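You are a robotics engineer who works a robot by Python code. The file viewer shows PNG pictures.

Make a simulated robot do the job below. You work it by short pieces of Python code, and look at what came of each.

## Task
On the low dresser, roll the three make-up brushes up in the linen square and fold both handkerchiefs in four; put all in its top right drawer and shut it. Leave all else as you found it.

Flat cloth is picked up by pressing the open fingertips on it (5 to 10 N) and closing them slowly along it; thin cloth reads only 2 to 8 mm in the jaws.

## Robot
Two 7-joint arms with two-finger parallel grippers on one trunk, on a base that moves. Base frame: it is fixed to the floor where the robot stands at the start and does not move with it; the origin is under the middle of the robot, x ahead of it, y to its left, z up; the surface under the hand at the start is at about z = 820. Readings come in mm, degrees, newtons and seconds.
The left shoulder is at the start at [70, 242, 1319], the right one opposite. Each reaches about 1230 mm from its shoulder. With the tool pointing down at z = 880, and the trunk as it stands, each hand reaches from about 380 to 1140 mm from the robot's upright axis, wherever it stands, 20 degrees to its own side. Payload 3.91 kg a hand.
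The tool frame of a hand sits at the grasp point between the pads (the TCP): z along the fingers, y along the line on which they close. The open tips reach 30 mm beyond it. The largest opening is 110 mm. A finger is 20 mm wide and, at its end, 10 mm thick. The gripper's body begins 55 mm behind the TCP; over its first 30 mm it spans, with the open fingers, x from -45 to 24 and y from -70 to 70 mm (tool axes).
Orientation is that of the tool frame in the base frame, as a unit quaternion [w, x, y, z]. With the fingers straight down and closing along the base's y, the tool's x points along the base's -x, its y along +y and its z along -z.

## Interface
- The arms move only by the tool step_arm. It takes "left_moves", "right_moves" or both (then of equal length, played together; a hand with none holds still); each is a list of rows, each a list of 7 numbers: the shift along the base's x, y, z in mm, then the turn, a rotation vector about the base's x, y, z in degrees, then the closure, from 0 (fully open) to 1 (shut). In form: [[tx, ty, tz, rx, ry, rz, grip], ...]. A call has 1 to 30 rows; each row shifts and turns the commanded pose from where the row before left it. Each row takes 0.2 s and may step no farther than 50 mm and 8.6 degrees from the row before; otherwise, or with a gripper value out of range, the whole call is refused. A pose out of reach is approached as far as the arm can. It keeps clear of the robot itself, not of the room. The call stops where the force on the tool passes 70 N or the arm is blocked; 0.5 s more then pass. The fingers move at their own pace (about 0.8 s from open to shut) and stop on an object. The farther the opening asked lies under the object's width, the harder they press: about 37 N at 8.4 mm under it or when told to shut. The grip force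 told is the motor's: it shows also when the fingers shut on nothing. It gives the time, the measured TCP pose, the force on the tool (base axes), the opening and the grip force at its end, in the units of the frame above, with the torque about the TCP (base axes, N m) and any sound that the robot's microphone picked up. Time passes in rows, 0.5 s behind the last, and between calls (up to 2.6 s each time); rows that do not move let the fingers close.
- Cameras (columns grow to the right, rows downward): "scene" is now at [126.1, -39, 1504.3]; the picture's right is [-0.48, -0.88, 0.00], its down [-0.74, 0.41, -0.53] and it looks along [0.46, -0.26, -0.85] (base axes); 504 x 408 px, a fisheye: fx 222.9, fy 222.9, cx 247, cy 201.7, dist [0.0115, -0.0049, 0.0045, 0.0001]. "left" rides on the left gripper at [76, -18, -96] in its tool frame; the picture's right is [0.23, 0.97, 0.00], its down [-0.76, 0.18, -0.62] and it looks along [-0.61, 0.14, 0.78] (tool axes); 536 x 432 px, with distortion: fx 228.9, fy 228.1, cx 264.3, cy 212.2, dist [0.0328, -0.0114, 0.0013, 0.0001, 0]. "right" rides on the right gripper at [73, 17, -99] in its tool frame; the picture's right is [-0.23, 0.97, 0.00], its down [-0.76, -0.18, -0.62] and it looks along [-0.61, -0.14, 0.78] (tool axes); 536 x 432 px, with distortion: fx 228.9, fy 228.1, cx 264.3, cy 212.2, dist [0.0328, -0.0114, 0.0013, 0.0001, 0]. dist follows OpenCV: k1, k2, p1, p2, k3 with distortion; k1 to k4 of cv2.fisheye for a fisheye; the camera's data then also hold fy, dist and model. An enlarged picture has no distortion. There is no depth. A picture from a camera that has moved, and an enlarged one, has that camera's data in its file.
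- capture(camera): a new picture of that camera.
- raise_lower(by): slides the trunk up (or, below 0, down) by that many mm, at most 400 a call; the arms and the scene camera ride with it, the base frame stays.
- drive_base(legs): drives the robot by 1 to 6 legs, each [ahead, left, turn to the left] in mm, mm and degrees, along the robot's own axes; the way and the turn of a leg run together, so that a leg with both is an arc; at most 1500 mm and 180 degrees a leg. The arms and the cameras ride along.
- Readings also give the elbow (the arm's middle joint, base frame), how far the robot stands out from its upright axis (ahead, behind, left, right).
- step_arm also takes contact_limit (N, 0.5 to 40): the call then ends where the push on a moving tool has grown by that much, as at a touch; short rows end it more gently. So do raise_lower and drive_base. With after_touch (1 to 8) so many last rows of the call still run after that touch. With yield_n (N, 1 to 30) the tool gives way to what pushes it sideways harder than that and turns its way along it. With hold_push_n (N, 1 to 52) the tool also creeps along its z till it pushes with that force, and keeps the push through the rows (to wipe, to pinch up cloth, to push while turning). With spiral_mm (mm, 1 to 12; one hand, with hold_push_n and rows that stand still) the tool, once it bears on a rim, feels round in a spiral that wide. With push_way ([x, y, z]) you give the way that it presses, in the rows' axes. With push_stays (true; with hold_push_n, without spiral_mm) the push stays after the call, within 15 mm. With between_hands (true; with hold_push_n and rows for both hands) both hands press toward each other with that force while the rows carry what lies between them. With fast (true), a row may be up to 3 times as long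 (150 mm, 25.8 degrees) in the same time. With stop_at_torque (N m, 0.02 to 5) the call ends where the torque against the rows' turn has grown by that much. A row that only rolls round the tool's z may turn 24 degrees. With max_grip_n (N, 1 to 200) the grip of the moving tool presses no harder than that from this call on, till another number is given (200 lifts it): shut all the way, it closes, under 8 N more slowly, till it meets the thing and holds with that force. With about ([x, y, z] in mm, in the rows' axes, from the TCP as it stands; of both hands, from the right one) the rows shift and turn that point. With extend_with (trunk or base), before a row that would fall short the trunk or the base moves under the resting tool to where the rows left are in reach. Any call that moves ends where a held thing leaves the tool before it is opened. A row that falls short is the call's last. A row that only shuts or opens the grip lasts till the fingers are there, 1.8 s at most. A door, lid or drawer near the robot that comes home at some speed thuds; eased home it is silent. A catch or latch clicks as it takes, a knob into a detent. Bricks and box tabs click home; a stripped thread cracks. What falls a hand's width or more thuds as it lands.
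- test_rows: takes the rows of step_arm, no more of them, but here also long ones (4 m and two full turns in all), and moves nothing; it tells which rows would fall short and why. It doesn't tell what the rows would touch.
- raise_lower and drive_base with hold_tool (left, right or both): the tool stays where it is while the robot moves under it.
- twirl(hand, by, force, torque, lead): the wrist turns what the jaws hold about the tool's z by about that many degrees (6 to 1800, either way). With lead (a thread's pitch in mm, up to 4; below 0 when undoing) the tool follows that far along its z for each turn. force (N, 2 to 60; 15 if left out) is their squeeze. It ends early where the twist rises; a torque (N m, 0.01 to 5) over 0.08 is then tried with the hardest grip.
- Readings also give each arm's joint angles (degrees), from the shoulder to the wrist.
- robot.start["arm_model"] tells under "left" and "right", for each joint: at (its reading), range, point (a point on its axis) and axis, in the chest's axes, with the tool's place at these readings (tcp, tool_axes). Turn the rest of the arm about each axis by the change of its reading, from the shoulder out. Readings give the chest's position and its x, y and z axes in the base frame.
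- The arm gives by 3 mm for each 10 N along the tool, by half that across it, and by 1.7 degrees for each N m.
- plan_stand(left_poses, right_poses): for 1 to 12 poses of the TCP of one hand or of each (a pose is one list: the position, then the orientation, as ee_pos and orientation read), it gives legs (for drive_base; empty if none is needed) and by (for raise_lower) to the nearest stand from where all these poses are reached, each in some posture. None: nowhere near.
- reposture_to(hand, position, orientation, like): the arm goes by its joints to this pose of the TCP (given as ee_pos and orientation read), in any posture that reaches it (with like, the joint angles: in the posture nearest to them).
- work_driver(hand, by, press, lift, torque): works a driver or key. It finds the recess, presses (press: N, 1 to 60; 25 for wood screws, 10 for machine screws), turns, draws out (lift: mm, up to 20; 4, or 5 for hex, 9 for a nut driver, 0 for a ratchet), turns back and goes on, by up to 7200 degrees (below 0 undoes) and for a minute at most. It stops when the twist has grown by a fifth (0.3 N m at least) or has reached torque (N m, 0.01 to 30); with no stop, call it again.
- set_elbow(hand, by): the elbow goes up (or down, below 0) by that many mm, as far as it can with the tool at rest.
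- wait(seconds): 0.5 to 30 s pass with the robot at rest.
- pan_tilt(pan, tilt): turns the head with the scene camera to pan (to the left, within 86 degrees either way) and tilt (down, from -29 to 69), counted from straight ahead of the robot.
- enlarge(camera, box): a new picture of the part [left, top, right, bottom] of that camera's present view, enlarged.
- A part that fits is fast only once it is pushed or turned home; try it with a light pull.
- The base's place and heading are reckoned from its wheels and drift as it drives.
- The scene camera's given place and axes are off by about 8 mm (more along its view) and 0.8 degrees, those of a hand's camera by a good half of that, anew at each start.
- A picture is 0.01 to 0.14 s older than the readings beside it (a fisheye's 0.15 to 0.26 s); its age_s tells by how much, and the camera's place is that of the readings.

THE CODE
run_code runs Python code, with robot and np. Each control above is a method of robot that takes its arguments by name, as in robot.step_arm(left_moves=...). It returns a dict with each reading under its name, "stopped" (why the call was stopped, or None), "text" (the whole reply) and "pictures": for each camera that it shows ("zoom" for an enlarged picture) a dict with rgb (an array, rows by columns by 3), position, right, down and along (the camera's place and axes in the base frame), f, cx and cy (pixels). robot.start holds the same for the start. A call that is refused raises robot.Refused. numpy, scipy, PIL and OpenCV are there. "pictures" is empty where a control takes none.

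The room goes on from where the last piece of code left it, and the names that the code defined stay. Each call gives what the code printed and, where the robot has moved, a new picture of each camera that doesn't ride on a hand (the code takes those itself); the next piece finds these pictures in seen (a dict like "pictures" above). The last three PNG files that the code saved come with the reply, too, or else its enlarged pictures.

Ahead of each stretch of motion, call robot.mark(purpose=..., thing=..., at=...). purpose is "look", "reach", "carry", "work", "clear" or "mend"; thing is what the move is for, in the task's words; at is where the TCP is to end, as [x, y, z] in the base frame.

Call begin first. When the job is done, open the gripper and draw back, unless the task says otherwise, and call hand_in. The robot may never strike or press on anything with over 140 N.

Request:
begin()

```text
The code runs in /workdir/runs/start0.
t: 0.0
left_ee_pos: [782.3, 27.0, 877.1]
left_orientation: [-0.001, 0.0, 1.0, 0.001]
left_force: [0.0, 0.0, 0.0]
left_wrist_torque: [0.0, 0.0, 0.0]
left_opening: 110.0
left_gripper_force: 0.0
left_joint angles: [51.8, 23.7, -63.1, 92.0, 55.1, -98.6, 57.1]
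left_elbow: [480.0, 429.0, 1017.0]
right_ee_pos: [443.6, -313.1, 842.5]
right_orientation: [-0.001, 0.0, 1.0, 0.001]
right_force: [0.0, 0.0, 0.0]
right_wrist_torque: [0.0, 0.0, 0.0]
right_opening: 110.0
right_gripper_force: 0.1
right_joint angles: [-7.8, 43.8, -15.2, 135.1, 40.6, -106.4, 40.6]
right_elbow: [52.0, -610.0, 921.0]
trunk travel left (down, up): [-764.0, 176.0]
robot x, y, heading: [5.0, -0.1, 0.2]
stands out: [840.0, 270.0, 520.0, 710.0]
chest position: [9.4, -2.5, 1318.1]
chest axes: [[1.0, 0.0001, -0.0071], [-0.0001, 1.0, 0.0019], [0.0071, -0.0019, 1.0]]
head pan, tilt: [-28.9, 57.7]
at 0 s; pictures: scene
```

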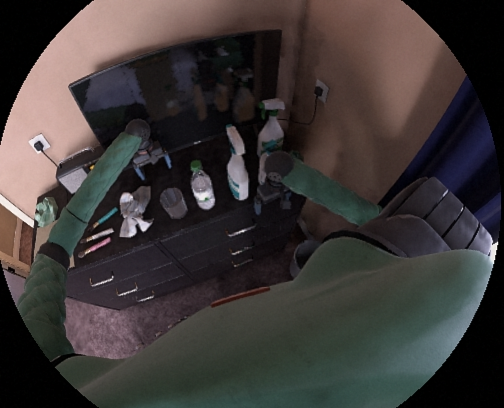

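```python
import numpy as np
from PIL import Image
print({k:(v if k not in('pictures','arm_model','text') else '') for k,v in robot.start.items()})
print(robot.start['arm_model'])
r=robot.capture(camera='left'); Image.fromarray(r['pictures']['left']['rgb']).save('l.png')
print({k:v for k,v in r['pictures']['left'].items() if k!='rgb'})
r=robot.capture(camera='right'); Image.fromarray(r['pictures']['right']['rgb']).save('r.png')
r=robot.enlarge(camera='scene',box=[20,140,220,320]); Image.fromarray(r['pictures']['zoom']['rgb']).save('z.png')
print({k:v for k,v in r['pictures']['zoom'].items() if k!='rgb'}, r['pictures']['zoom']['rgb'].shape)
```

```text
{'stopped': None, 'text': '', 't': 0.0, 'left_ee_pos': [782.3, 27.0, 877.1], 'left_orientation': [-0.001, 0.0, 1.0, 0.001], 'left_force': [0.0, 0.0, 0.0], 'left_wrist_torque': [0.0, 0.0, 0.0], 'left_opening': 110.0, 'left_gripper_force': 0.0, 'left_joint angles': [51.8, 23.7, -63.1, 92.0, 55.1, -98.6, 57.1], 'left_elbow': [480.0, 429.0, 1017.0], 'right_ee_pos': [443.6, -313.1, 842.5], 'right_orientation': [-0.001, 0.0, 1.0, 0.001], 'right_force': [0.0, 0.0, 0.0], 'right_wrist_torque': [0.0, 0.0, 0.0], 'right_opening': 110.0, 'right_gripper_force': 0.1, 'right_joint angles': [-7.8, 43.8, -15.2, 135.1, 40.6, -106.4, 40.6], 'right_elbow': [52.0, -610.0, 921.0], 'trunk travel left (down, up)': [-764.0, 176.0], 'robot x, y, heading': [5.0, -0.1, 0.2], 'stands out': [840.0, 270.0, 520.0, 710.0], 'chest position': [9.4, -2.5, 1318.1], 'chest axes': [[1.0, 0.0001, -0.0071], [-0.0001, 1.0, 0.0019], [0.0071, -0.0019, 1.0]], 'head pan, tilt': [-28.9, 57.7], 'pictures': '', 'arm_model': ''}
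{'left': {'at': [51.76, 23.66, -63.06, 91.99, 55.07, -98.65, 57.14], 'range': [[-66.0, 170.0], [-23.0, 147.0], [-147.0, 147.0], [2.0, 144.0], [-164.0, 164.0], [-115.0, 115.0], [-172.0, 172.0]], 'point': [[60.6, 158.3, 0.9], [60.6, 245.0, 0.7], [178.0, 309.9, -90.6], [472.6, 431.1, -298.3], [585.7, 312.4, -293.5], [767.3, 30.7, -239.4], [768.0, 30.6, -294.4]], 'axis': [[0.0, -1.0, 0.0019], [0.6133, 0.0015, 0.7898], [-0.7234, -0.4003, 0.5625], [-0.4032, -0.4165, -0.8148], [-0.535, 0.8297, -0.1595], [-0.8396, -0.5432, -0.0096], [-0.013, 0.0025, 0.9999]], 'slides': [False, False, False, False, False, False, False], 'tcp': [769.7, 30.2, -429.4], 'tool_axes': [[-0.9999, -0.0007, -0.013], [-0.0007, 1.0, -0.0025], [0.013, -0.0025, -0.9999]]}, 'right': {'at': [-7.77, 43.84, -15.25, 135.09, 40.57, -106.43, 40.61], 'range': [[-66.0, 170.0], [-23.0, 147.0], [-147.0, 147.0], [2.0, 144.0], [-164.0, 164.0], [-115.0, 115.0], [-172.0, 172.0]], 'point': [[60.6, -153.4, 1.5], [60.6, -240.0, 1.6], [45.6, -352.6, -114.2], [45.2, -608.3, -395.9], [183.1, -521.7, -376.2], [429.0, -309.5, -277.5], [429.8, -309.7, -332.5]], 'axis': [[0.0, -1.0, 0.0019], [-0.9917, 0.0003, 0.1282], [-0.0925, -0.6939, -0.7141], [0.3465, -0.6947, 0.6303], [0.7245, 0.625, 0.2907], [0.6507, -0.7592, 0.0105], [0.0131, -0.0027, -0.9999]], 'slides': [False, False, False, False, False, False, False], 'tcp': [431.5, -310.0, -467.5], 'tool_axes': [[-0.9999, 0.0001, -0.0131], [0.0001, 1.0, -0.0027], [0.0131, -0.0027, -0.9999]]}}
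{'position': array([705.8,   9.4, 973.2]), 'right': array([-2.276e-01,  9.738e-01, -1.000e-04]), 'down': array([0.7621, 0.1782, 0.6224]), 'along': array([ 0.606 ,  0.1416, -0.7827]), 'f': 228.9, 'cx': 264.3, 'cy': 212.2, 'fy': 228.1, 'dist': array([ 0.0328, -0.0114,  0.0013,  0.0001,  0.    ]), 'model': 'radial', 'age_s': 0.097}
{'position': array([ 126.1,  -39. , 1504.3]), 'right': array([-0.4837, -0.8752,  0.0018]), 'down': array([-0.7439,  0.4101, -0.5277]), 'along': array([ 0.4611, -0.2566, -0.8494]), 'f': 194.4, 'cx': 416.6, 'cy': 87.1, 'age_s': 0.182} (504, 504, 3)
at 0 s; pictures: l.png, r.png, z.png
```

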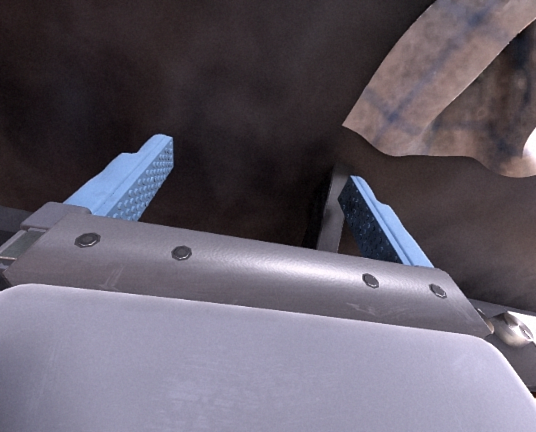

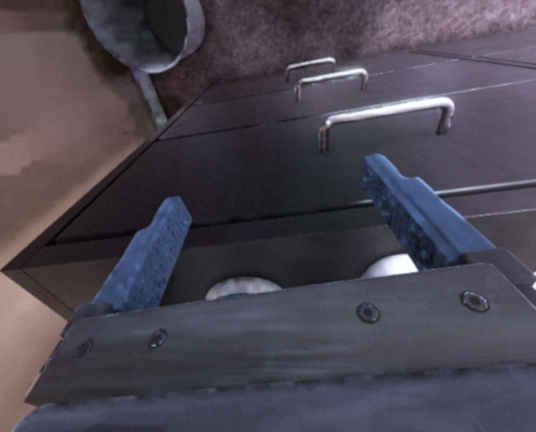

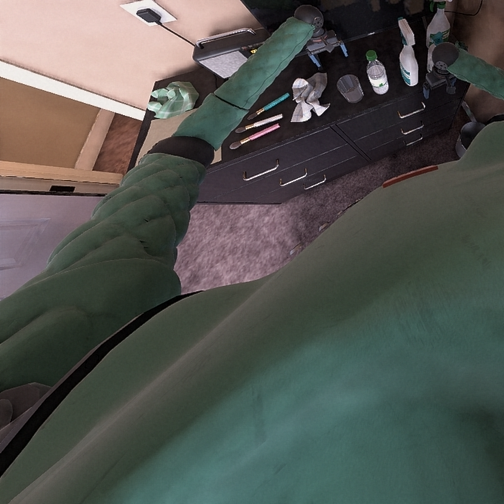

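```python
def zoom(cam,box,name=None):
    r=robot.enlarge(camera=cam,box=list(box)); p=r['pictures']['zoom']
    if name: Image.fromarray(p['rgb']).save(name)
    return p
z1=zoom('scene',[70,160,190,270],'z1.png')
z2=zoom('scene',[20,150,110,260],'z2.png')
z3=zoom('scene',[160,90,320,270],'z3.png')
for z in (z1,z2,z3): print({k:v for k,v in z.items() if k!='rgb'},z['rgb'].shape)
```

```text
{'position': array([ 126.1,  -39. , 1504.3]), 'right': array([-0.4837, -0.8752,  0.0018]), 'down': array([-0.7439,  0.4101, -0.5277]), 'along': array([ 0.4611, -0.2566, -0.8494]), 'f': 638.1, 'cx': 670.9, 'cy': 199.2, 'age_s': 0.182} (504, 504, 3)
{'position': array([ 126.1,  -39. , 1504.3]), 'right': array([-0.4837, -0.8752,  0.0018]), 'down': array([-0.7439,  0.4101, -0.5277]), 'along': array([ 0.4611, -0.2566, -0.8494]), 'f': 535.0, 'cx': 879.8, 'cy': 238.1, 'age_s': 0.182} (504, 504, 3)
{'position': array([ 126.1,  -39. , 1504.3]), 'right': array([-0.4837, -0.8752,  0.0018]), 'down': array([-0.7439,  0.4101, -0.5277]), 'along': array([ 0.4611, -0.2566, -0.8494]), 'f': 553.0, 'cx': 273.9, 'cy': 319.6, 'age_s': 0.182} (504, 504, 3)
at 0 s; pictures: z1.png, z2.png, z3.png
```

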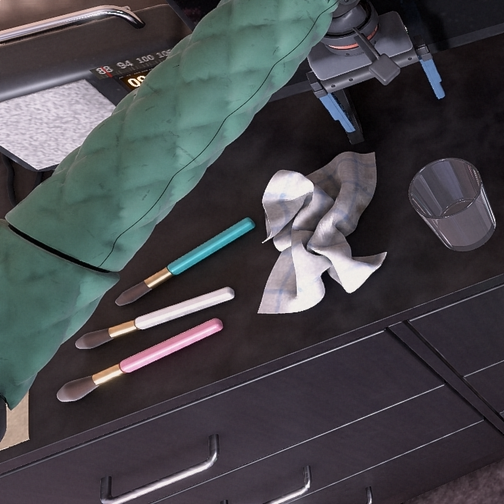

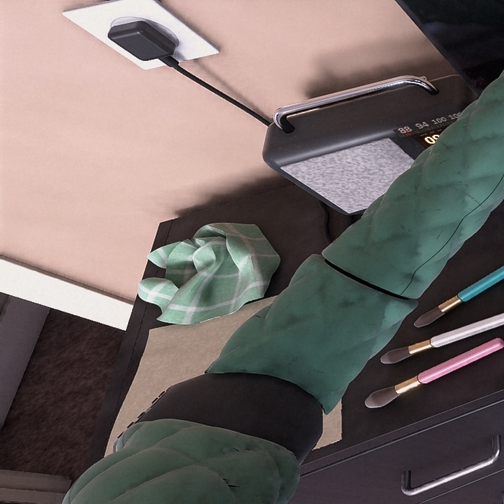

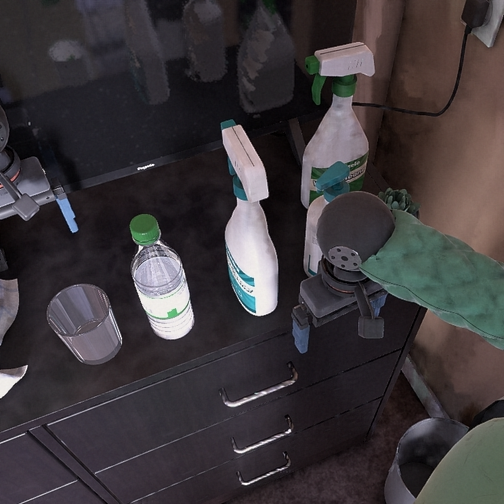

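```python
import cv2
from scipy.spatial.transform import Rotation as Rot
def proj(p,P):
    P=np.asarray(P,float); d=P-np.array(p['position'])
    x=d@np.array(p['right']); y=d@np.array(p['down']); z=d@np.array(p['along'])
    f=p['f']; fy=p.get('fy',f); m=p.get('model')
    if m is None:
        z=np.where(z>1e-3,z,np.nan); return np.stack([p['cx']+f*x/z,p['cy']+fy*y/z],-1)
    k=p['dist']
    if 'fish' in m:
        r=np.hypot(x,y)+1e-9; th=np.arctan2(r,z); td=th*(1+k[0]*th**2+k[1]*th**4+k[2]*th**6+k[3]*th**8)
        return np.stack([p['cx']+f*td*x/r,p['cy']+fy*td*y/r],-1)
    z=np.where(z>1e-3,z,np.nan); a=x/z;b=y/z;r2=a*a+b*b
    r2=np.where(r2<3.2,r2,np.nan)
    s=1+k[0]*r2+k[1]*r2**2+k[4]*r2**3
    a2=a*s+2*k[2]*a*b+k[3]*(r2+2*a*a); b2=b*s+k[2]*(r2+2*b*b)+2*k[3]*a*b
    return np.stack([p['cx']+f*a2,p['cy']+fy*b2],-1)
def ray(p,u,v):
    f=p['f']; fy=p.get('fy',f); m=p.get('model'); a=(u-p['cx'])/f; b=(v-p['cy'])/fy
    if m is None: d=np.array([a,b,1.])
    elif 'fish' in m:
        k=p['dist']; td=np.hypot(a,b)+1e-12; th=td
        for _ in range(20): th=td/(1+k[0]*th**2+k[1]*th**4+k[2]*th**6+k[3]*th**8)
        d=np.array([np.sin(th)*a/td,np.sin(th)*b/td,np.cos(th)])
    else:
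        K=np.array([[f,0,p['cx']],[0,fy,p['cy']],[0,0,1.]])
        q=cv2.undistortPoints(np.array([[[u,v]]],float),K,np.array(p['dist'],float))[0,0]; d=np.array([q[0],q[1],1.])
    D=d[0]*np.array(p['right'])+d[1]*np.array(p['down'])+d[2]*np.array(p['along'])
    return D/np.linalg.norm(D)
def onz(p,u,v,z):
    d=ray(p,u,v); o=np.array(p['position']); return o+d*(z-o[2])/d[2]
def tri(obs):
    A=np.zeros((3,3));b=np.zeros(3)
    for p,u,v in obs:
        d=ray(p,u,v);M=np.eye(3)-np.outer(d,d);A+=M;b+=M@np.array(p['position'])
    X=np.linalg.solve(A,b)
    return X,[float(np.linalg.norm(np.cross(X-np.array(p['position']),ray(p,u,v)))) for p,u,v in obs]
def ortho(ps,xr,yr,z,s=1.0,name=None,grid=50,gamma=0.7):
    # picture up = +x, picture left = +y
    if isinstance(ps,dict): ps=[ps]
    xs=np.arange(xr[1],xr[0],-1/s); ys=np.arange(yr[1],yr[0],-1/s)
    X,Y=np.meshgrid(xs,ys,indexing='ij'); P=np.stack([X,Y,np.full_like(X,z)],-1)
    out=np.zeros(X.shape+(3,),np.uint8)
    for p in ps:
        uv=np.nan_to_num(proj(p,P),nan=-100).astype(np.float32); h,w=p['rgb'].shape[:2]
        ok=(uv[...,0]>=0)&(uv[...,0]<=w-1)&(uv[...,1]>=0)&(uv[...,1]<=h-1)
        im=cv2.remap(np.ascontiguousarray(p['rgb']),uv[...,0],uv[...,1],cv2.INTER_CUBIC); out[ok]=im[ok]
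    out=(255*(out/255.)**gamma).astype(np.uint8); raw=out.copy()
    if grid:
        ov=out.copy()
        for x in range(int(np.ceil(xr[0]/grid))*grid,int(xr[1])+1,grid):
            r_=int(round((xr[1]-x)*s)); cv2.line(ov,(0,r_),(out.shape[1],r_),(255,255,0),1)
        for y in range(int(np.ceil(yr[0]/grid))*grid,int(yr[1])+1,grid):
            c=int(round((yr[1]-y)*s)); cv2.line(ov,(c,0),(c,out.shape[0]),(255,255,0),1)
        out=cv2.addWeighted(ov,0.25,out,0.75,0)
        for x in range(int(np.ceil(xr[0]/grid))*grid,int(xr[1])+1,grid):
            cv2.putText(out,str(x),(1,int(round((xr[1]-x)*s))-2),0,0.38,(255,255,0),1)
        for y in range(int(np.ceil(yr[0]/grid))*grid,int(yr[1])+1,grid):
            cv2.putText(out,str(y),(int(round((yr[1]-y)*s))+1,10),0,0.38,(255,255,0),1)
    if name: Image.fromarray(out).save(name)
    return raw
sc=robot.capture(camera='scene')['pictures']['scene']
print({k:v for k,v in sc.items() if k!='rgb'})
ortho([sc,z3,z2,z1],(350,1150),(-600,900),820,s=0.8,name='o.png',grid=100);
```

```text
{'position': array([ 126.1,  -39. , 1504.3]), 'right': array([-0.4837, -0.8752,  0.0018]), 'down': array([-0.7439,  0.4101, -0.5277]), 'along': array([ 0.4611, -0.2566, -0.8494]), 'f': 222.9, 'cx': 247.0, 'cy': 201.7, 'fy': 222.9, 'dist': array([ 0.0115, -0.0049,  0.0045,  0.0001]), 'model': 'fisheye', 'age_s': 0.182}
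at 0 s; pictures: o.png
```

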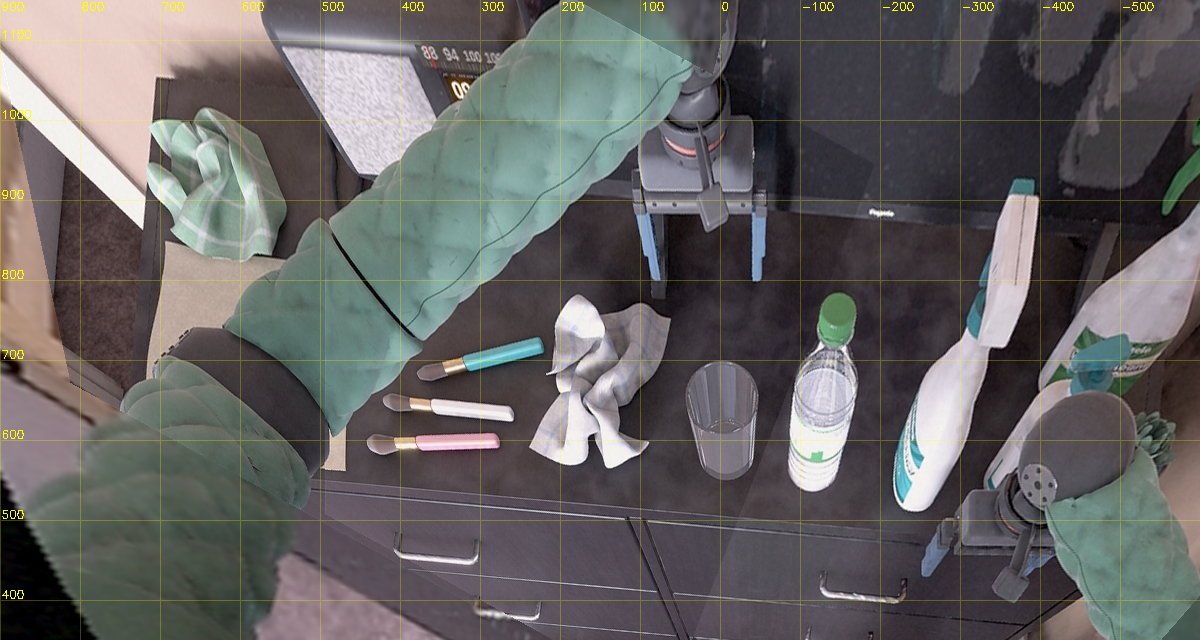

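```python
L0=robot.capture(camera='left')['pictures']['left']; R0=robot.capture(camera='right')['pictures']['right']
print(tri([(L0,343,125),(z1,375,152)]))
print(tri([(R0,323,152),(z3,295,383)]),tri([(R0,443,132),(z3,225,405)]))
print(tri([(R0,326,120),(z3,296,377)]),tri([(R0,452,101),(z3,225,401)]))
robot.mark(purpose='look',thing='linen square',at=[782,27,877])
r=robot.pan_tilt(pan=35,tilt=48); print(r['text'])
```

```text
(array([736.58266453,  61.03485378, 837.35481838]), [2.4817326794894914, 2.4817326794894914])
(array([ 459.44470678, -256.83509754,  713.99100403]), [21.824978256005004, 21.82497825600502]) (array([ 476.96153811, -141.0811616 ,  704.56697798]), [15.545537479351509, 15.545537479351486])
(array([ 447.03338431, -255.87462686,  716.7132198 ]), [3.1365520167321463, 3.1365520167320504]) (array([ 463.47114788, -140.87336014,  709.40960616]), [0.6557232691357889, 0.6557232691358614])
t: 1.7
left_ee_pos: [782.4, 26.9, 877.4]
left_orientation: [-0.001, 0.0, 1.0, 0.001]
left_force: [-0.1, 0.1, 0.0]
left_wrist_torque: [-0.01, 0.0, -0.01]
left_opening: 110.0
left_gripper_force: 0.0
left_joint angles: [51.8, 23.6, -63.1, 92.0, 55.1, -98.7, 57.2]
left_elbow: [480.0, 429.0, 1017.0]
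right_ee_pos: [443.9, -313.0, 842.6]
right_orientation: [-0.001, 0.0, 1.0, 0.001]
right_force: [0.1, -0.5, 0.1]
right_wrist_torque: [0.07, 0.02, 0.0]
right_opening: 110.0
right_gripper_force: 0.0
right_joint angles: [-7.7, 43.8, -15.2, 135.0, 40.7, -106.5, 40.6]
right_elbow: [52.0, -610.0, 921.0]
trunk travel left (down, up): [-764.0, 176.0]
robot x, y, heading: [5.0, -0.1, 0.2]
stands out: [840.0, 270.0, 520.0, 710.0]
chest position: [9.4, -2.4, 1318.1]
chest axes: [[1.0, 0.0001, -0.0071], [-0.0001, 1.0, 0.0018], [0.0071, -0.0018, 1.0]]
head pan, tilt: [35.0, 48.0]
at 2 s; pictures: scene
```

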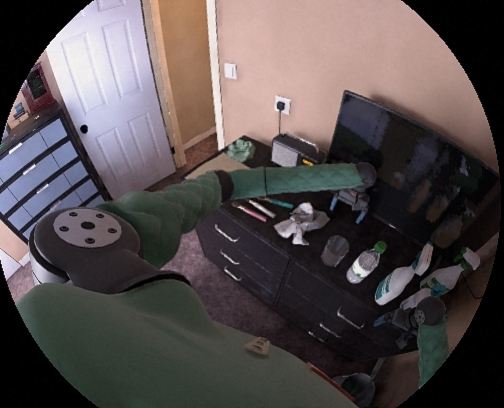

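```python
sc2=seen['scene']
a1=zoom('scene',[180,120,300,240],'z1.png')
a2=zoom('scene',[60,100,240,300],'z2.png')
a3=zoom('scene',[260,180,370,290],'z3.png')
for uv in [(113,201),(178,171),(150,185),(100,205),(40,250)]: print(uv,onz(sc2,*uv,0))
print(sc2['position'])
```

```text
(113, 201) [ 447.09681846 1987.08761164    0.        ]
(178, 171) [1175.47717432 1705.28916041    0.        ]
(150, 185) [ 847.59815365 1805.5533706     0.        ]
(100, 205) [ 313.88188241 2080.23665599    0.        ]
(40, 250) [-543.66129196 2216.54945161    0.        ]
[ 131.1   46.4 1518.2]
at 2 s; pictures: z1.png, z2.png, z3.png
```

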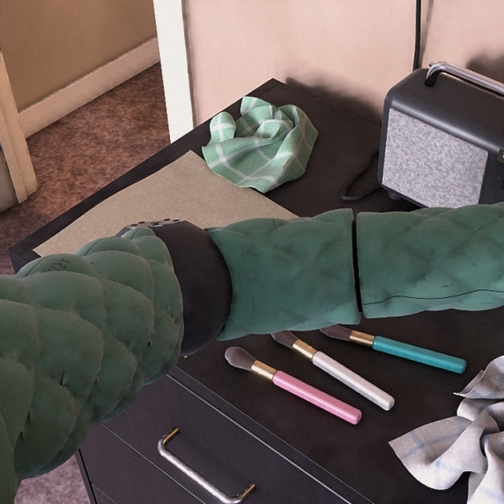

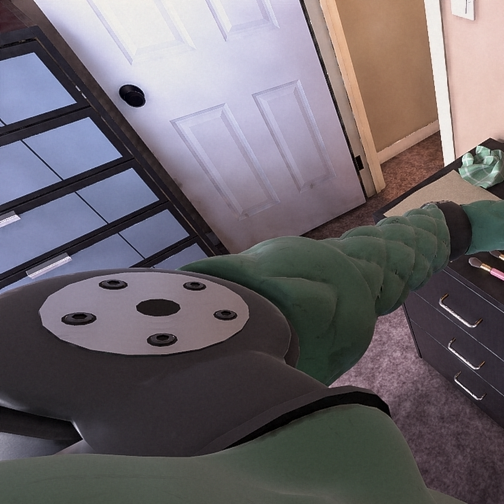

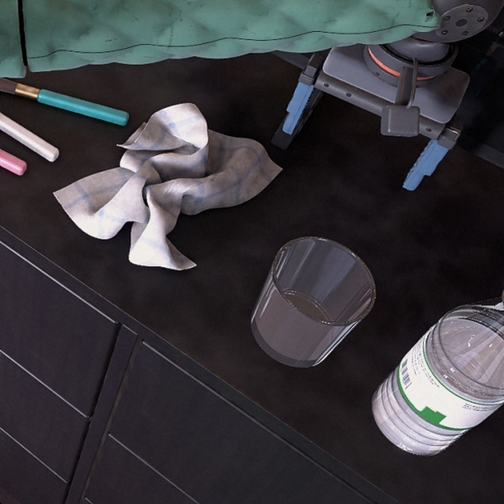

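```python
from scipy.spatial.transform import Slerp
S=dict(r)
GR={'left':0.0,'right':0.0}
def upd(r,show=True):
    global S
    S=dict(r)
    if show:
        print('t',r['t'],'stopped:',r['stopped'])
        for h in('left','right'):
            print(' ',h,r[h+'_ee_pos'],r[h+'_orientation'],'F',r[h+'_force'],'open',r[h+'_opening'],'gf',r[h+'_gripper_force'])
        extra=[l for l in r['text'].split('\n') if not any(l.startswith(k) for k in('t:','left_','right_','trunk travel','robot x','stands out','chest','head pan'))]
        if extra: print('  ',extra)
    return r
def pos(h): return np.array(S[h+'_ee_pos'],float)
def rot(h):
    q=S[h+'_orientation']; return Rot.from_quat([q[1],q[2],q[3],q[0]])
def quat(R):
    q=R.as_quat(); return [q[3],q[0],q[1],q[2]]
DOWN=Rot.from_quat([0,1,0,0])
def ori(yaw=0,tilt=None):
    R=Rot.from_euler('z',yaw,degrees=True)*DOWN
    if tilt is not None: R=Rot.from_rotvec(np.radians(np.array(tilt,float)))*R
    return R
def nrows(p0,R0,p1,R1,v,w):
    return max(1,int(np.ceil(np.linalg.norm(p1-p0)/v-1e-6)),int(np.ceil(np.degrees((R1*R0.inv()).magnitude())/w-1e-6)))
def build(wps,v=40,w=8,start=None):
    # wps: list of dicts {hand:(p,R,g)}, optional 'n' or 'v'
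    hands=[h for h in('left','right') if any(h in x for x in wps)]
    cur={h:(pos(h),rot(h),GR[h]) for h in hands}
    if start: cur.update(start)
    rows={h:[] for h in hands}
    for x in wps:
        tg={}
        for h in hands:
            p,R,g=x.get(h,(None,None,None))
            tg[h]=(cur[h][0] if p is None else np.array(p,float),cur[h][1] if R is None else R,cur[h][2] if g is None else g)
        n=max([x.get('n',1)]+[nrows(cur[h][0],cur[h][1],tg[h][0],tg[h][1],x.get('v',v),w) for h in hands])
        for h in hands:
            dp=(tg[h][0]-cur[h][0])/n; dr=np.degrees((tg[h][1]*cur[h][1].inv()).as_rotvec())/n
            for i in range(n):
                rows[h].append([float(a) for a in (*dp,*dr,min(1,max(0,cur[h][2]+(tg[h][2]-cur[h][2])*(i+1)/n)))])
        cur=tg
    return rows
def run(rows,show=True,**kw):
    n=len(next(iter(rows.values()))); k=int(np.ceil(n/30)); m=int(np.ceil(n/k))
    for i in range(0,n,m):
        r=robot.step_arm(**{h+'_moves':rows[h][i:i+m] for h in rows},**kw)
        for h in rows: GR[h]=rows[h][min(n,i+m)-1][6]
        upd(r,show and (i+m>=n or r['stopped'] is not None))
        if r['stopped']: break
    return r
def go(wps,v=40,w=8,start=None,**kw): return run(build(wps,v,w,start),**kw)
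def test(wps,start=None):
    rows=build(wps,1e4,90,start); r=robot.test_rows(**{h+'_moves':rows[h] for h in rows}); print(r['text'])
def G(mm): return 1-mm/110.
def cap(c,name=None):
    p=robot.capture(camera=c)['pictures'][c]
    if name: Image.fromarray(p['rgb']).save(name)
    return p
robot.mark(purpose='reach',thing='linen square',at=[680,800,1000])
go([{'left':([760,50,960],ori(-20),0)},{'left':([640,260,1010],ori(-90),0)}])
r=upd(robot.drive_base(legs=[[15,600,-4.6]])); print(r['robot x, y, heading'])
r=upd(robot.pan_tilt(pan=0,tilt=55),False)
```

```text
t 5.2 stopped: None
  left [638.3, 260.8, 1011.8] [0.001, 0.706, 0.708, -0.004] F [0.2, 0.2, -0.2] open 110.0 gf 0.1
  right [443.8, -311.9, 843.1] [-0.001, 0.0, 1.0, 0.0] F [-0.1, -0.7, 0.2] open 110.0 gf 0.1
   ["left joints allow a turn about the tool's z of: [140.0, -210.0]"]
t 7.7 stopped: stopped in leg 1: the robot was blocked (the scanner: something stands in an arm's way); the commanded pose is now the measured one
  left [638.8, 274.6, 1011.6] [0.001, 0.706, 0.708, -0.004] F [0.2, 0.3, 0.0] open 110.0 gf 0.0
  right [443.7, -297.8, 843.0] [-0.001, 0.0, 1.0, 0.0] F [0.0, -0.5, 0.2] open 110.0 gf 0.0
   ['stops so far: 1', "stopped in leg 1: the robot was blocked (the scanner: something stands in an arm's way); the commanded pose is now the measured one"]
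[2.0, 12.0, 0.2]
at 9 s; pictures: scene
```

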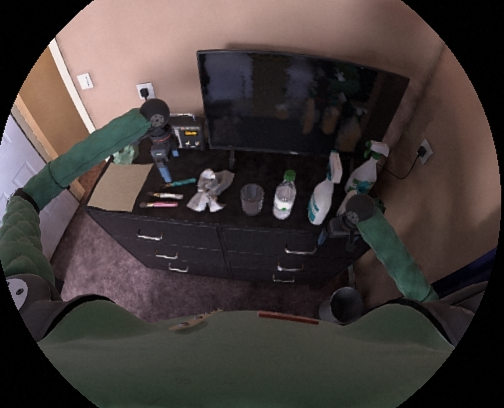

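```python
sc3=seen['scene']
b1=zoom('scene',[80,130,170,220],'z1.png'); b2=zoom('scene',[150,140,240,230]); b3=zoom('scene',[230,130,400,300],'z2.png')
L1=cap('left')
ortho([sc3,b3,b2,b1],(400,1100),(-550,850),820,s=0.9,name='o.png',grid=100);
```

```text
at 9 s; pictures: z1.png, z2.png, o.png
```

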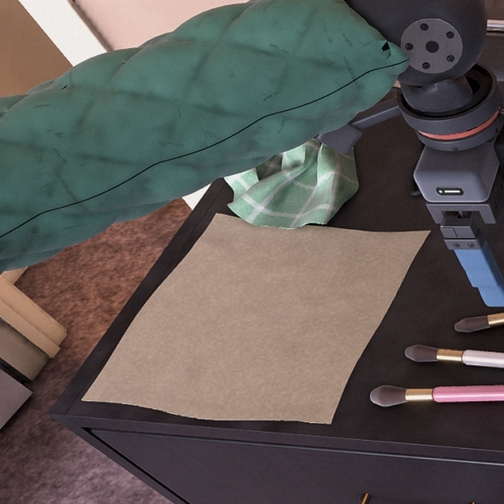

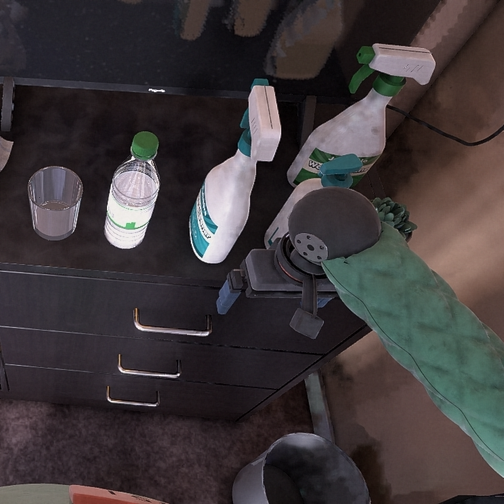

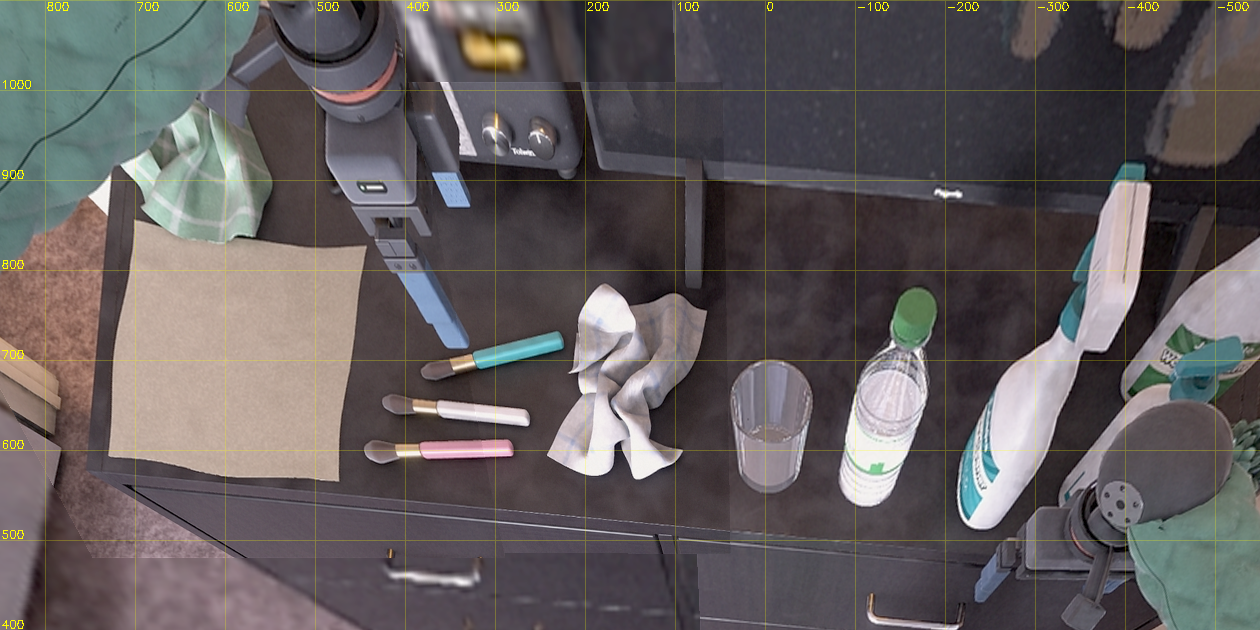

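```python
robot.mark(purpose='reach',thing='make-up brushes',at=[400,330,930])
go([{'right':([370,-290,930],ori(25),0)}])
r=upd(robot.drive_base(legs=[[10,590,-5.5]])); print(r['robot x, y, heading'])
```

```text
t 9.9 stopped: stopped in row 3 (right hand): the arm was blocked (forearm on something outside); the commanded pose is now the measured one
  left [639.1, 275.5, 1010.9] [0.001, 0.706, 0.708, -0.004] F [0.0, 0.1, 0.1] open 110.0 gf 0.1
  right [432.8, -292.2, 857.2] [0.0, -0.034, 0.999, 0.002] F [0.1, -0.6, 0.0] open 110.0 gf 0.1
   ['right hand out of reach, approached as far as the arm can: row 3 (row 3: joint 4 at its end (1 is at the shoulder); short by 4.0 mm and 1.0 degrees)', "right joints allow a turn about the tool's z of: [140.0, -230.0]", 'the right forearm leant on something, up to 72 N', 'hardest press of base, trunk or arm so far: 36 N', 'stops so far: 2', 'stopped in row 3 (right hand): the arm was blocked (forearm on something outside); the commanded pose is now the measured one']
t 13.0 stopped: stopped in leg 1: the robot was blocked (the scanner: something stands in an arm's way); the commanded pose is now the measured one
  left [641.9, 309.5, 1011.6] [0.001, 0.708, 0.706, -0.004] F [0.0, 0.2, 0.0] open 110.0 gf 0.0
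  right [431.4, -256.5, 856.5] [0.0, -0.031, 1.0, 0.003] F [0.0, -0.3, -0.3] open 110.0 gf 0.0
   ['the right forearm leant on something, up to 13 N', 'hardest press of base, trunk or arm so far: 36 N', 'stops so far: 3', "stopped in leg 1: the robot was blocked (the scanner: something stands in an arm's way); the commanded pose is now the measured one"]
[2.0, 54.5, -0.4]
at 13 s; hardest press of base, trunk or arm so far: 36 N; pictures: scene
```

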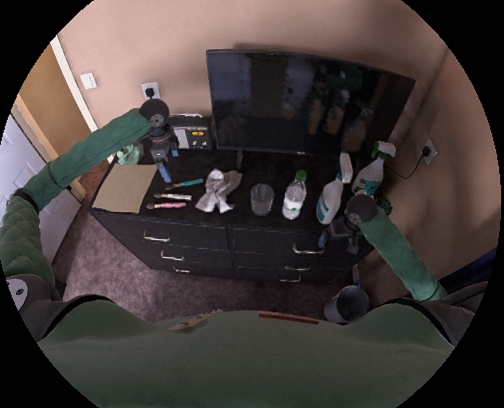

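```python
print(r['text'])
robot.mark(purpose='look',thing='what blocks the right arm',at=list(pos('right')))
r=upd(robot.pan_tilt(pan=-75,tilt=50),False)
sc4=cap('scene')
c1=zoom('scene',[180,100,420,340],'z1.png'); c2=zoom('scene',[90,130,230,270],'z2.png')
R1=cap('right','r.png')
```

```text
t: 13.0
left_ee_pos: [641.9, 309.5, 1011.6]
left_orientation: [0.001, 0.708, 0.706, -0.004]
left_force: [0.0, 0.2, 0.0]
left_wrist_torque: [-0.05, 0.01, -0.01]
left_opening: 110.0
left_gripper_force: 0.0
left_joint angles: [56.5, 56.2, -63.3, 121.6, 73.6, -97.1, -29.8]
left_elbow: [359.0, 725.0, 1152.0]
right_ee_pos: [431.4, -256.5, 856.5]
right_orientation: [0.0, -0.031, 1.0, 0.003]
right_force: [0.0, -0.3, -0.3]
right_wrist_torque: [0.04, 0.0, 0.0]
right_opening: 110.0
right_gripper_force: 0.0
right_joint angles: [-6.7, 47.6, -17.6, 137.0, 43.5, -104.7, 40.9]
right_elbow: [58.0, -581.0, 945.0]
the right forearm leant on something, up to 13 N
trunk travel left (down, up): [-764.0, 176.0]
robot x, y, heading: [2.0, 54.5, -0.4]
stands out: [710.0, 270.0, 760.0, 730.0]
chest position: [9.1, 54.2, 1318.3]
chest axes: [[1.0, -0.0078, -0.006], [0.0078, 1.0, -0.0001], [0.006, 0.0, 1.0]]
head pan, tilt: [-0.1, 54.9]
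hardest press of base, trunk or arm so far: 36 N
stops so far: 3
stopped in leg 1: the robot was blocked (the scanner: something stands in an arm's way); the commanded pose is now the measured one
at 15 s; hardest press of base, trunk or arm so far: 36 N; pictures: scene, z1.png, z2.png, r.png
```

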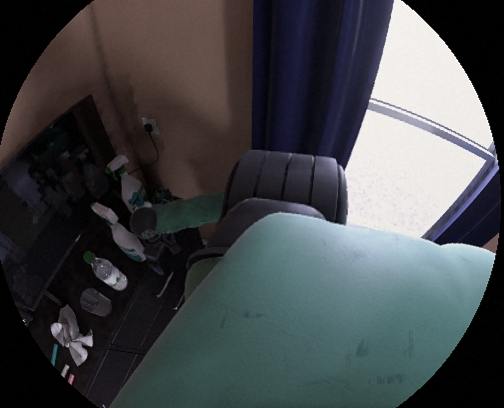

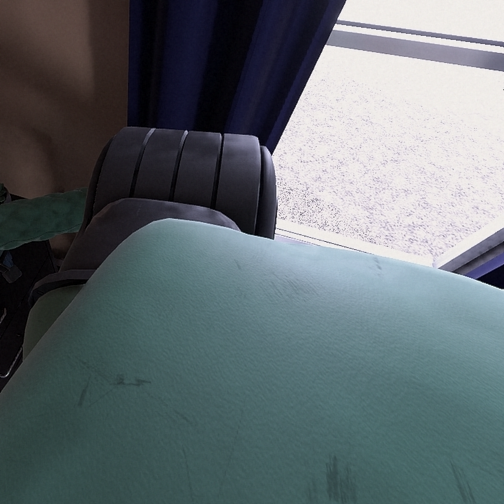

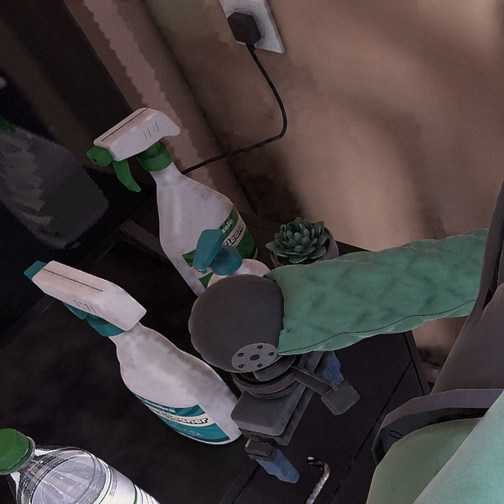

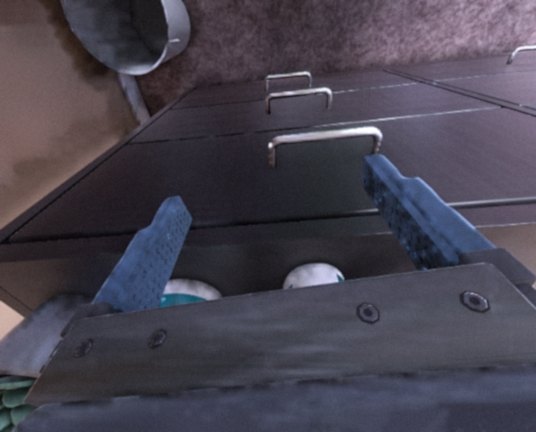

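```python
print(tri([(R0,326,120),(R1,273,143)]),tri([(R0,452,101),(R1,378,130)]))
robot.mark(purpose='reach',thing='make-up brushes',at=[400,260,857])
r=upd(robot.drive_base(legs=[[-60,110,0],[60,440,-5.5]])); print(r['robot x, y, heading'],r['right_elbow'],r['left_elbow'])
if not r['stopped']: r=upd(robot.pan_tilt(pan=0,tilt=50),False)
```

```text
(array([ 458.41906399, -251.63336263,  699.88262937]), [2.1313838979625346, 2.131383897962536]) (array([ 465.41137576, -136.28370011,  702.18384142]), [0.17772319277942555, 0.17772319277941895])
t 16.5 stopped: stopped in leg 1: the robot was blocked (the scanner: something stands in an arm's way); the commanded pose is now the measured one
  left [641.9, 309.5, 1011.6] [0.001, 0.708, 0.706, -0.004] F [0.2, 0.2, 0.1] open 110.0 gf 0.1
  right [431.4, -256.5, 856.5] [0.0, -0.031, 1.0, 0.003] F [0.0, -0.2, 0.0] open 110.0 gf 0.1
   ['hardest press of base, trunk or arm so far: 36 N', 'stops so far: 4', "stopped in leg 1: the robot was blocked (the scanner: something stands in an arm's way); the commanded pose is now the measured one"]
[2.0, 54.6, -0.4] [58.0, -581.0, 945.0] [359.0, 725.0, 1152.0]
at 17 s; hardest press of base, trunk or arm so far: 36 N; pictures: scene
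```

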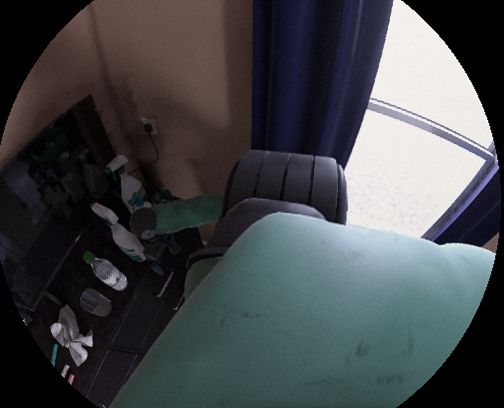

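```python
print('spray head',tri([(c2,138,318),(b3,263,158),(z3,255,198)]))
robot.mark(purpose='look',thing='what blocks the right arm',at=list(pos('right')))
r=upd(robot.pan_tilt(pan=-10,tilt=69),False)
sc5=cap('scene'); print(sc5['position'])
print(proj(sc5,np.array([[58,-581,945],[359,725,1152]])))
c3=zoom('scene',[330,130,490,290],'z1.png'); c4=zoom('scene',[0,100,200,330],'z2.png')
Image.fromarray((255*(sc5['rgb']/255.)**0.6).astype(np.uint8)).resize((1008,816),Image.BICUBIC).save('s.png')
```

```text
spray head (array([ 539.67403237, -249.09808191, 1028.60870206]), [5.03365341440919, 1.2514056761411954, 5.130392836811214])
[ 118.7   43.  1491.8]
[[439.38608788 246.32702032]
 [ -3.63309611 207.11321972]]
at 18 s; hardest press of base, trunk or arm so far: 36 N; pictures: scene, z1.png, z2.png, s.png
```

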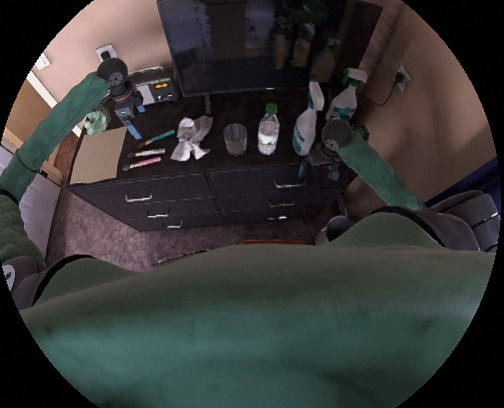

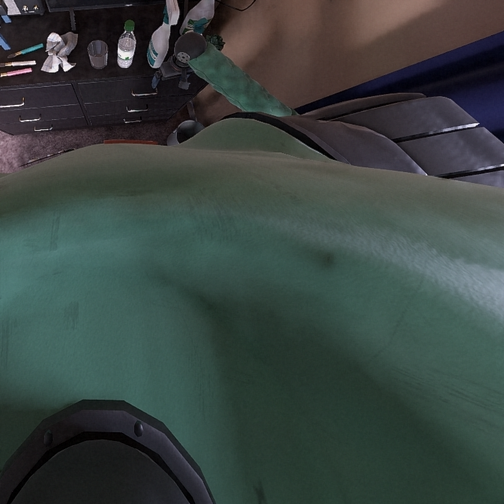

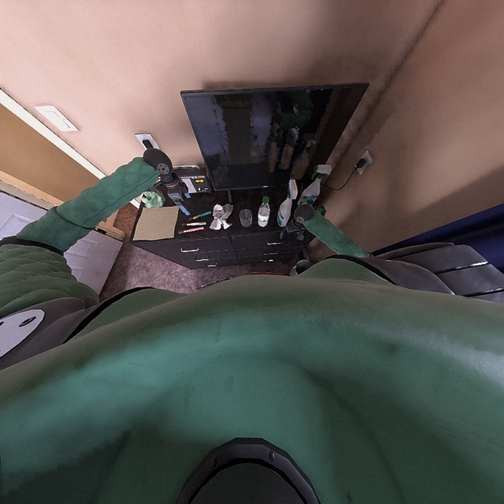

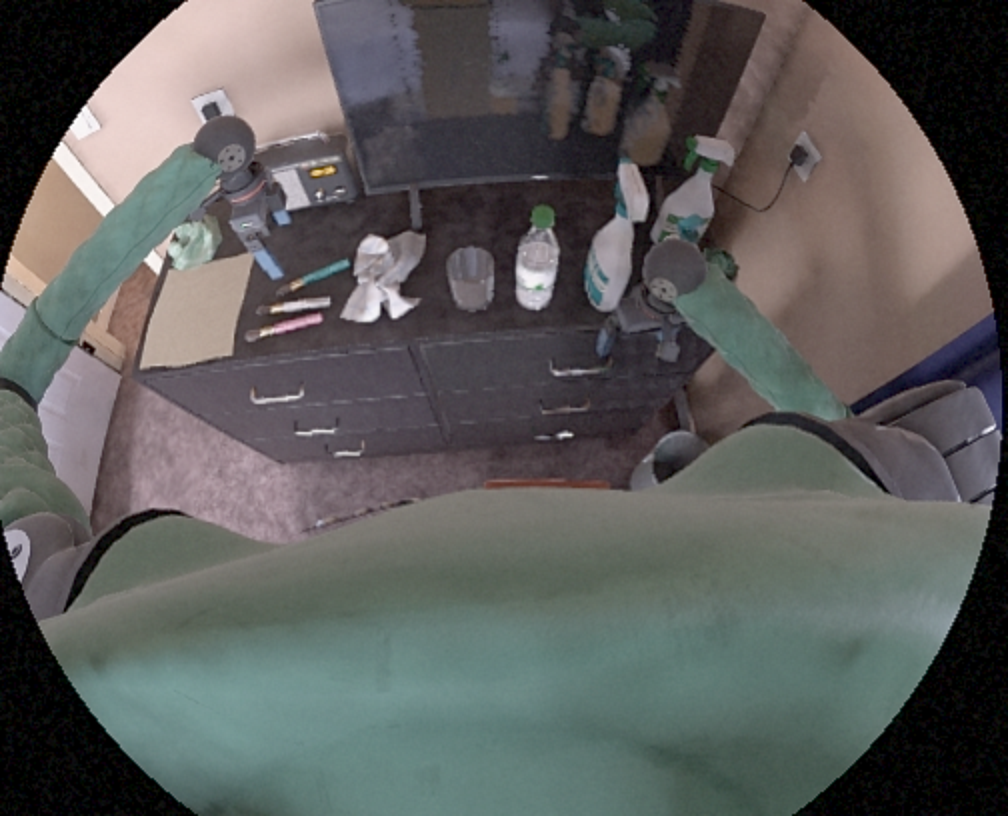

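```python
print('outlet',tri([(sc,321,91),(sc3,425,151),(sc5,403,78),(sc4,151,126)]))
print('baseboard',onz(R1,143,125,0),onz(R1,125,80,0),onz(R1,148,118,0))
for p,uv in[(sc4,(253,20)),(sc4,(252,140)),(sc5,(432,199)),(sc5,(495,160)),(sc,(465,78)),(sc,(380,205)),(sc4,(392,5)),(sc4,(345,165))]:
    d=ray(p,*uv); o=np.array(p['position']); print(uv,o,[ (o+d*(y-o[1])/d[1]).round() for y in(-600,-700)])
test([{'right':([440,-100,880],ori(20),0)},{'right':([450,50,930],ori(45),0)}])
```

```text
outlet (array([ 741.18572614, -764.6875281 , 1017.95627146]), [4.20159325837379, 3.2537404870517035, 2.8221126749464966, 5.666031386647663])
baseboard [ 577.8847896  -776.02895672    0.        ] [ 419.85525823 -760.09365957    0.        ] [ 555.75189479 -743.09748096    0.        ]
(253, 20) [  81.2  -27.3 1515.7] [array([ 215., -600., 1477.]), array([ 238., -700., 1471.])]
(252, 140) [  81.2  -27.3 1515.7] [array([ 211., -600., 1116.]), array([ 233., -700., 1046.])]
(432, 199) [ 118.7   43.  1491.8] [array([ 214., -600.,  964.]), array([ 229., -700.,  882.])]
(495, 160) [ 118.7   43.  1491.8] [array([ 210., -600., 1241.]), array([ 224., -700., 1201.])]
(465, 78) [ 126.1  -39.  1504.3] [array([ 217., -600., 1421.]), array([ 233., -700., 1406.])]
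(380, 205) [ 126.1  -39.  1504.3] [array([ 207., -600.,  933.]), array([ 222., -700.,  831.])]
(392, 5) [  81.2  -27.3 1515.7] [array([ -96., -600., 1574.]), array([-127., -700., 1585.])]
(345, 165) [  81.2  -27.3 1515.7] [array([ -95., -600., 1088.]), array([-125., -700., 1013.])]
every row is in reach
at 18 s; hardest press of base, trunk or arm so far: 36 N; pictures: scene
```

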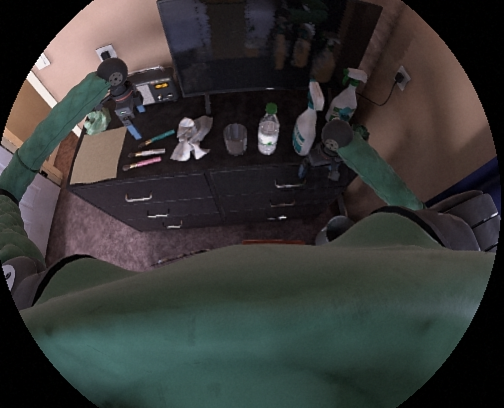

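```python
robot.mark(purpose='reach',thing='make-up brushes',at=[450,60,900])
r=go([{'right':([430,-190,858],ori(10),0)}],v=25); print(r['right_elbow'],r['stands out'],r['right_joint angles'])
if not r['stopped'] and r['right_elbow'][1]>-583:
    r=go([{'right':([435,-80,875],ori(25),0)},{'right':([450,60,920],ori(50),0)}]); print(r['right_elbow'],r['stands out'],r['right_joint angles'])
```

```text
t 19.4 stopped: None
  left [642.0, 309.7, 1011.3] [0.001, 0.708, 0.706, -0.004] F [0.3, -0.2, 0.0] open 110.0 gf 0.1
  right [429.4, -189.7, 858.5] [-0.001, -0.086, 0.996, -0.002] F [0.0, -0.2, 0.1] open 110.0 gf 0.0
   ["right joints allow a turn about the tool's z of: [140.0, -240.0]", 'hardest press of base, trunk or arm so far: 36 N', 'stops so far: 4']
[133.0, -586.0, 955.0] [710.0, 270.0, 770.0, 730.0] [5.7, 49.4, -35.2, 138.1, 43.7, -104.2, 46.8]
at 19 s; hardest press of base, trunk or arm so far: 36 N; pictures: scene
```

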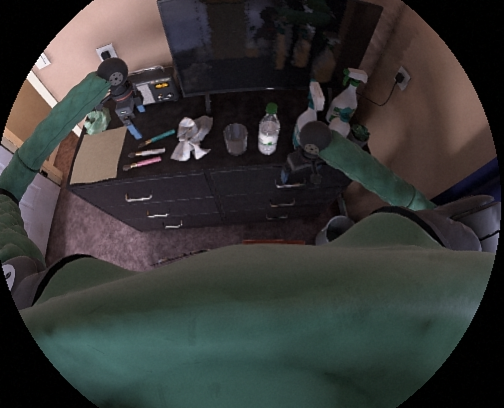

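```python
r=go([{'right':([435,-80,865],ori(25),0)},{'right':([450,70,890],ori(50),0)}],v=30); print(r['right_elbow'],r['stands out'],r['right_joint angles'])
```

```text
t 22.6 stopped: None
  left [641.9, 310.8, 1011.3] [0.001, 0.708, 0.706, -0.004] F [-0.2, 0.3, 0.0] open 110.0 gf 0.0
  right [449.8, 69.8, 890.5] [0.002, -0.423, 0.906, 0.001] F [0.1, -0.5, 0.2] open 110.0 gf 0.0
   ["right joints allow a turn about the tool's z of: [140.0, -250.0]", 'hardest press of base, trunk or arm so far: 36 N', 'stops so far: 4']
[433.0, -425.0, 994.0] [710.0, 270.0, 770.0, 560.0] [47.6, 29.4, -80.1, 130.0, 53.0, -102.8, 42.4]
at 23 s; hardest press of base, trunk or arm so far: 36 N; pictures: scene
```

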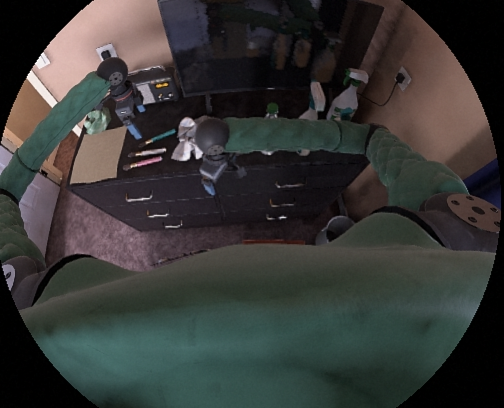

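```python
robot.mark(purpose='reach',thing='make-up brushes',at=[420,560,890])
r=upd(robot.drive_base(legs=[[-70,60,0],[30,490,-5.5]])); print(r['robot x, y, heading'],r['right_elbow'],r['left_elbow'])
if not r['stopped']:
    r=upd(robot.pan_tilt(pan=0,tilt=52),False)
    d1=zoom('scene',[370,150,480,260],'z1.png')
```

```text
t 26.9 stopped: None
  left [649.0, 811.0, 1011.7] [0.001, 0.74, 0.673, -0.004] F [0.1, -0.2, -0.1] open 110.0 gf 0.1
  right [435.8, 588.7, 890.4] [0.002, -0.382, 0.924, 0.002] F [0.0, -0.3, -0.1] open 110.0 gf 0.0
   ['hardest press of base, trunk or arm so far: 36 N', 'stops so far: 4']
[-12.3, 613.9, -5.3] [374.0, 98.0, 994.0] [406.0, 1251.0, 1152.0]
at 28 s; hardest press of base, trunk or arm so far: 36 N; pictures: scene, z1.png
```

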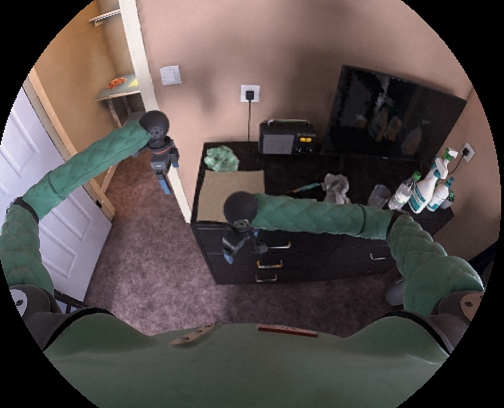

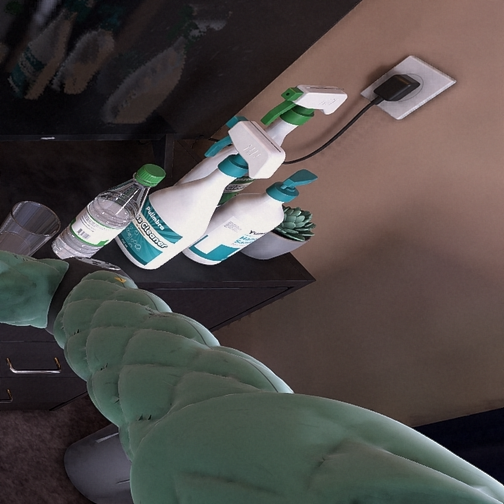

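```python
robot.mark(purpose='reach',thing='make-up brushes',at=[620,335,930])
r=upd(robot.raise_lower(by=110),False)
r=go([{'right':([615,340,935],ori(90),G(60))}]); print(r['right_elbow'],r['right_joint angles'],r['trunk travel left (down, up)'])
R2=cap('right','r.png'); L2=cap('left','l.png'); sc6=cap('scene')
e1=zoom('scene',[185,135,345,255],'z1.png')
```

```text
t 32.8 stopped: None
  left [649.3, 811.2, 1121.4] [0.001, 0.74, 0.673, -0.004] F [-0.1, 0.0, -0.1] open 110.0 gf 0.0
  right [613.5, 340.2, 935.3] [0.002, -0.706, 0.708, -0.001] F [0.4, -0.4, -0.1] open 60.1 gf 0.1
   ["right joints allow a turn about the tool's z of: [240.0, -140.0]", 'hardest press of base, trunk or arm so far: 36 N', 'stops so far: 4']
[307.0, -53.0, 1223.0] [56.0, 50.0, -81.9, 112.1, 62.5, -80.9, -33.0] [-874.0, 66.0]
at 33 s; hardest press of base, trunk or arm so far: 36 N; pictures: scene, r.png, l.png, z1.png
```

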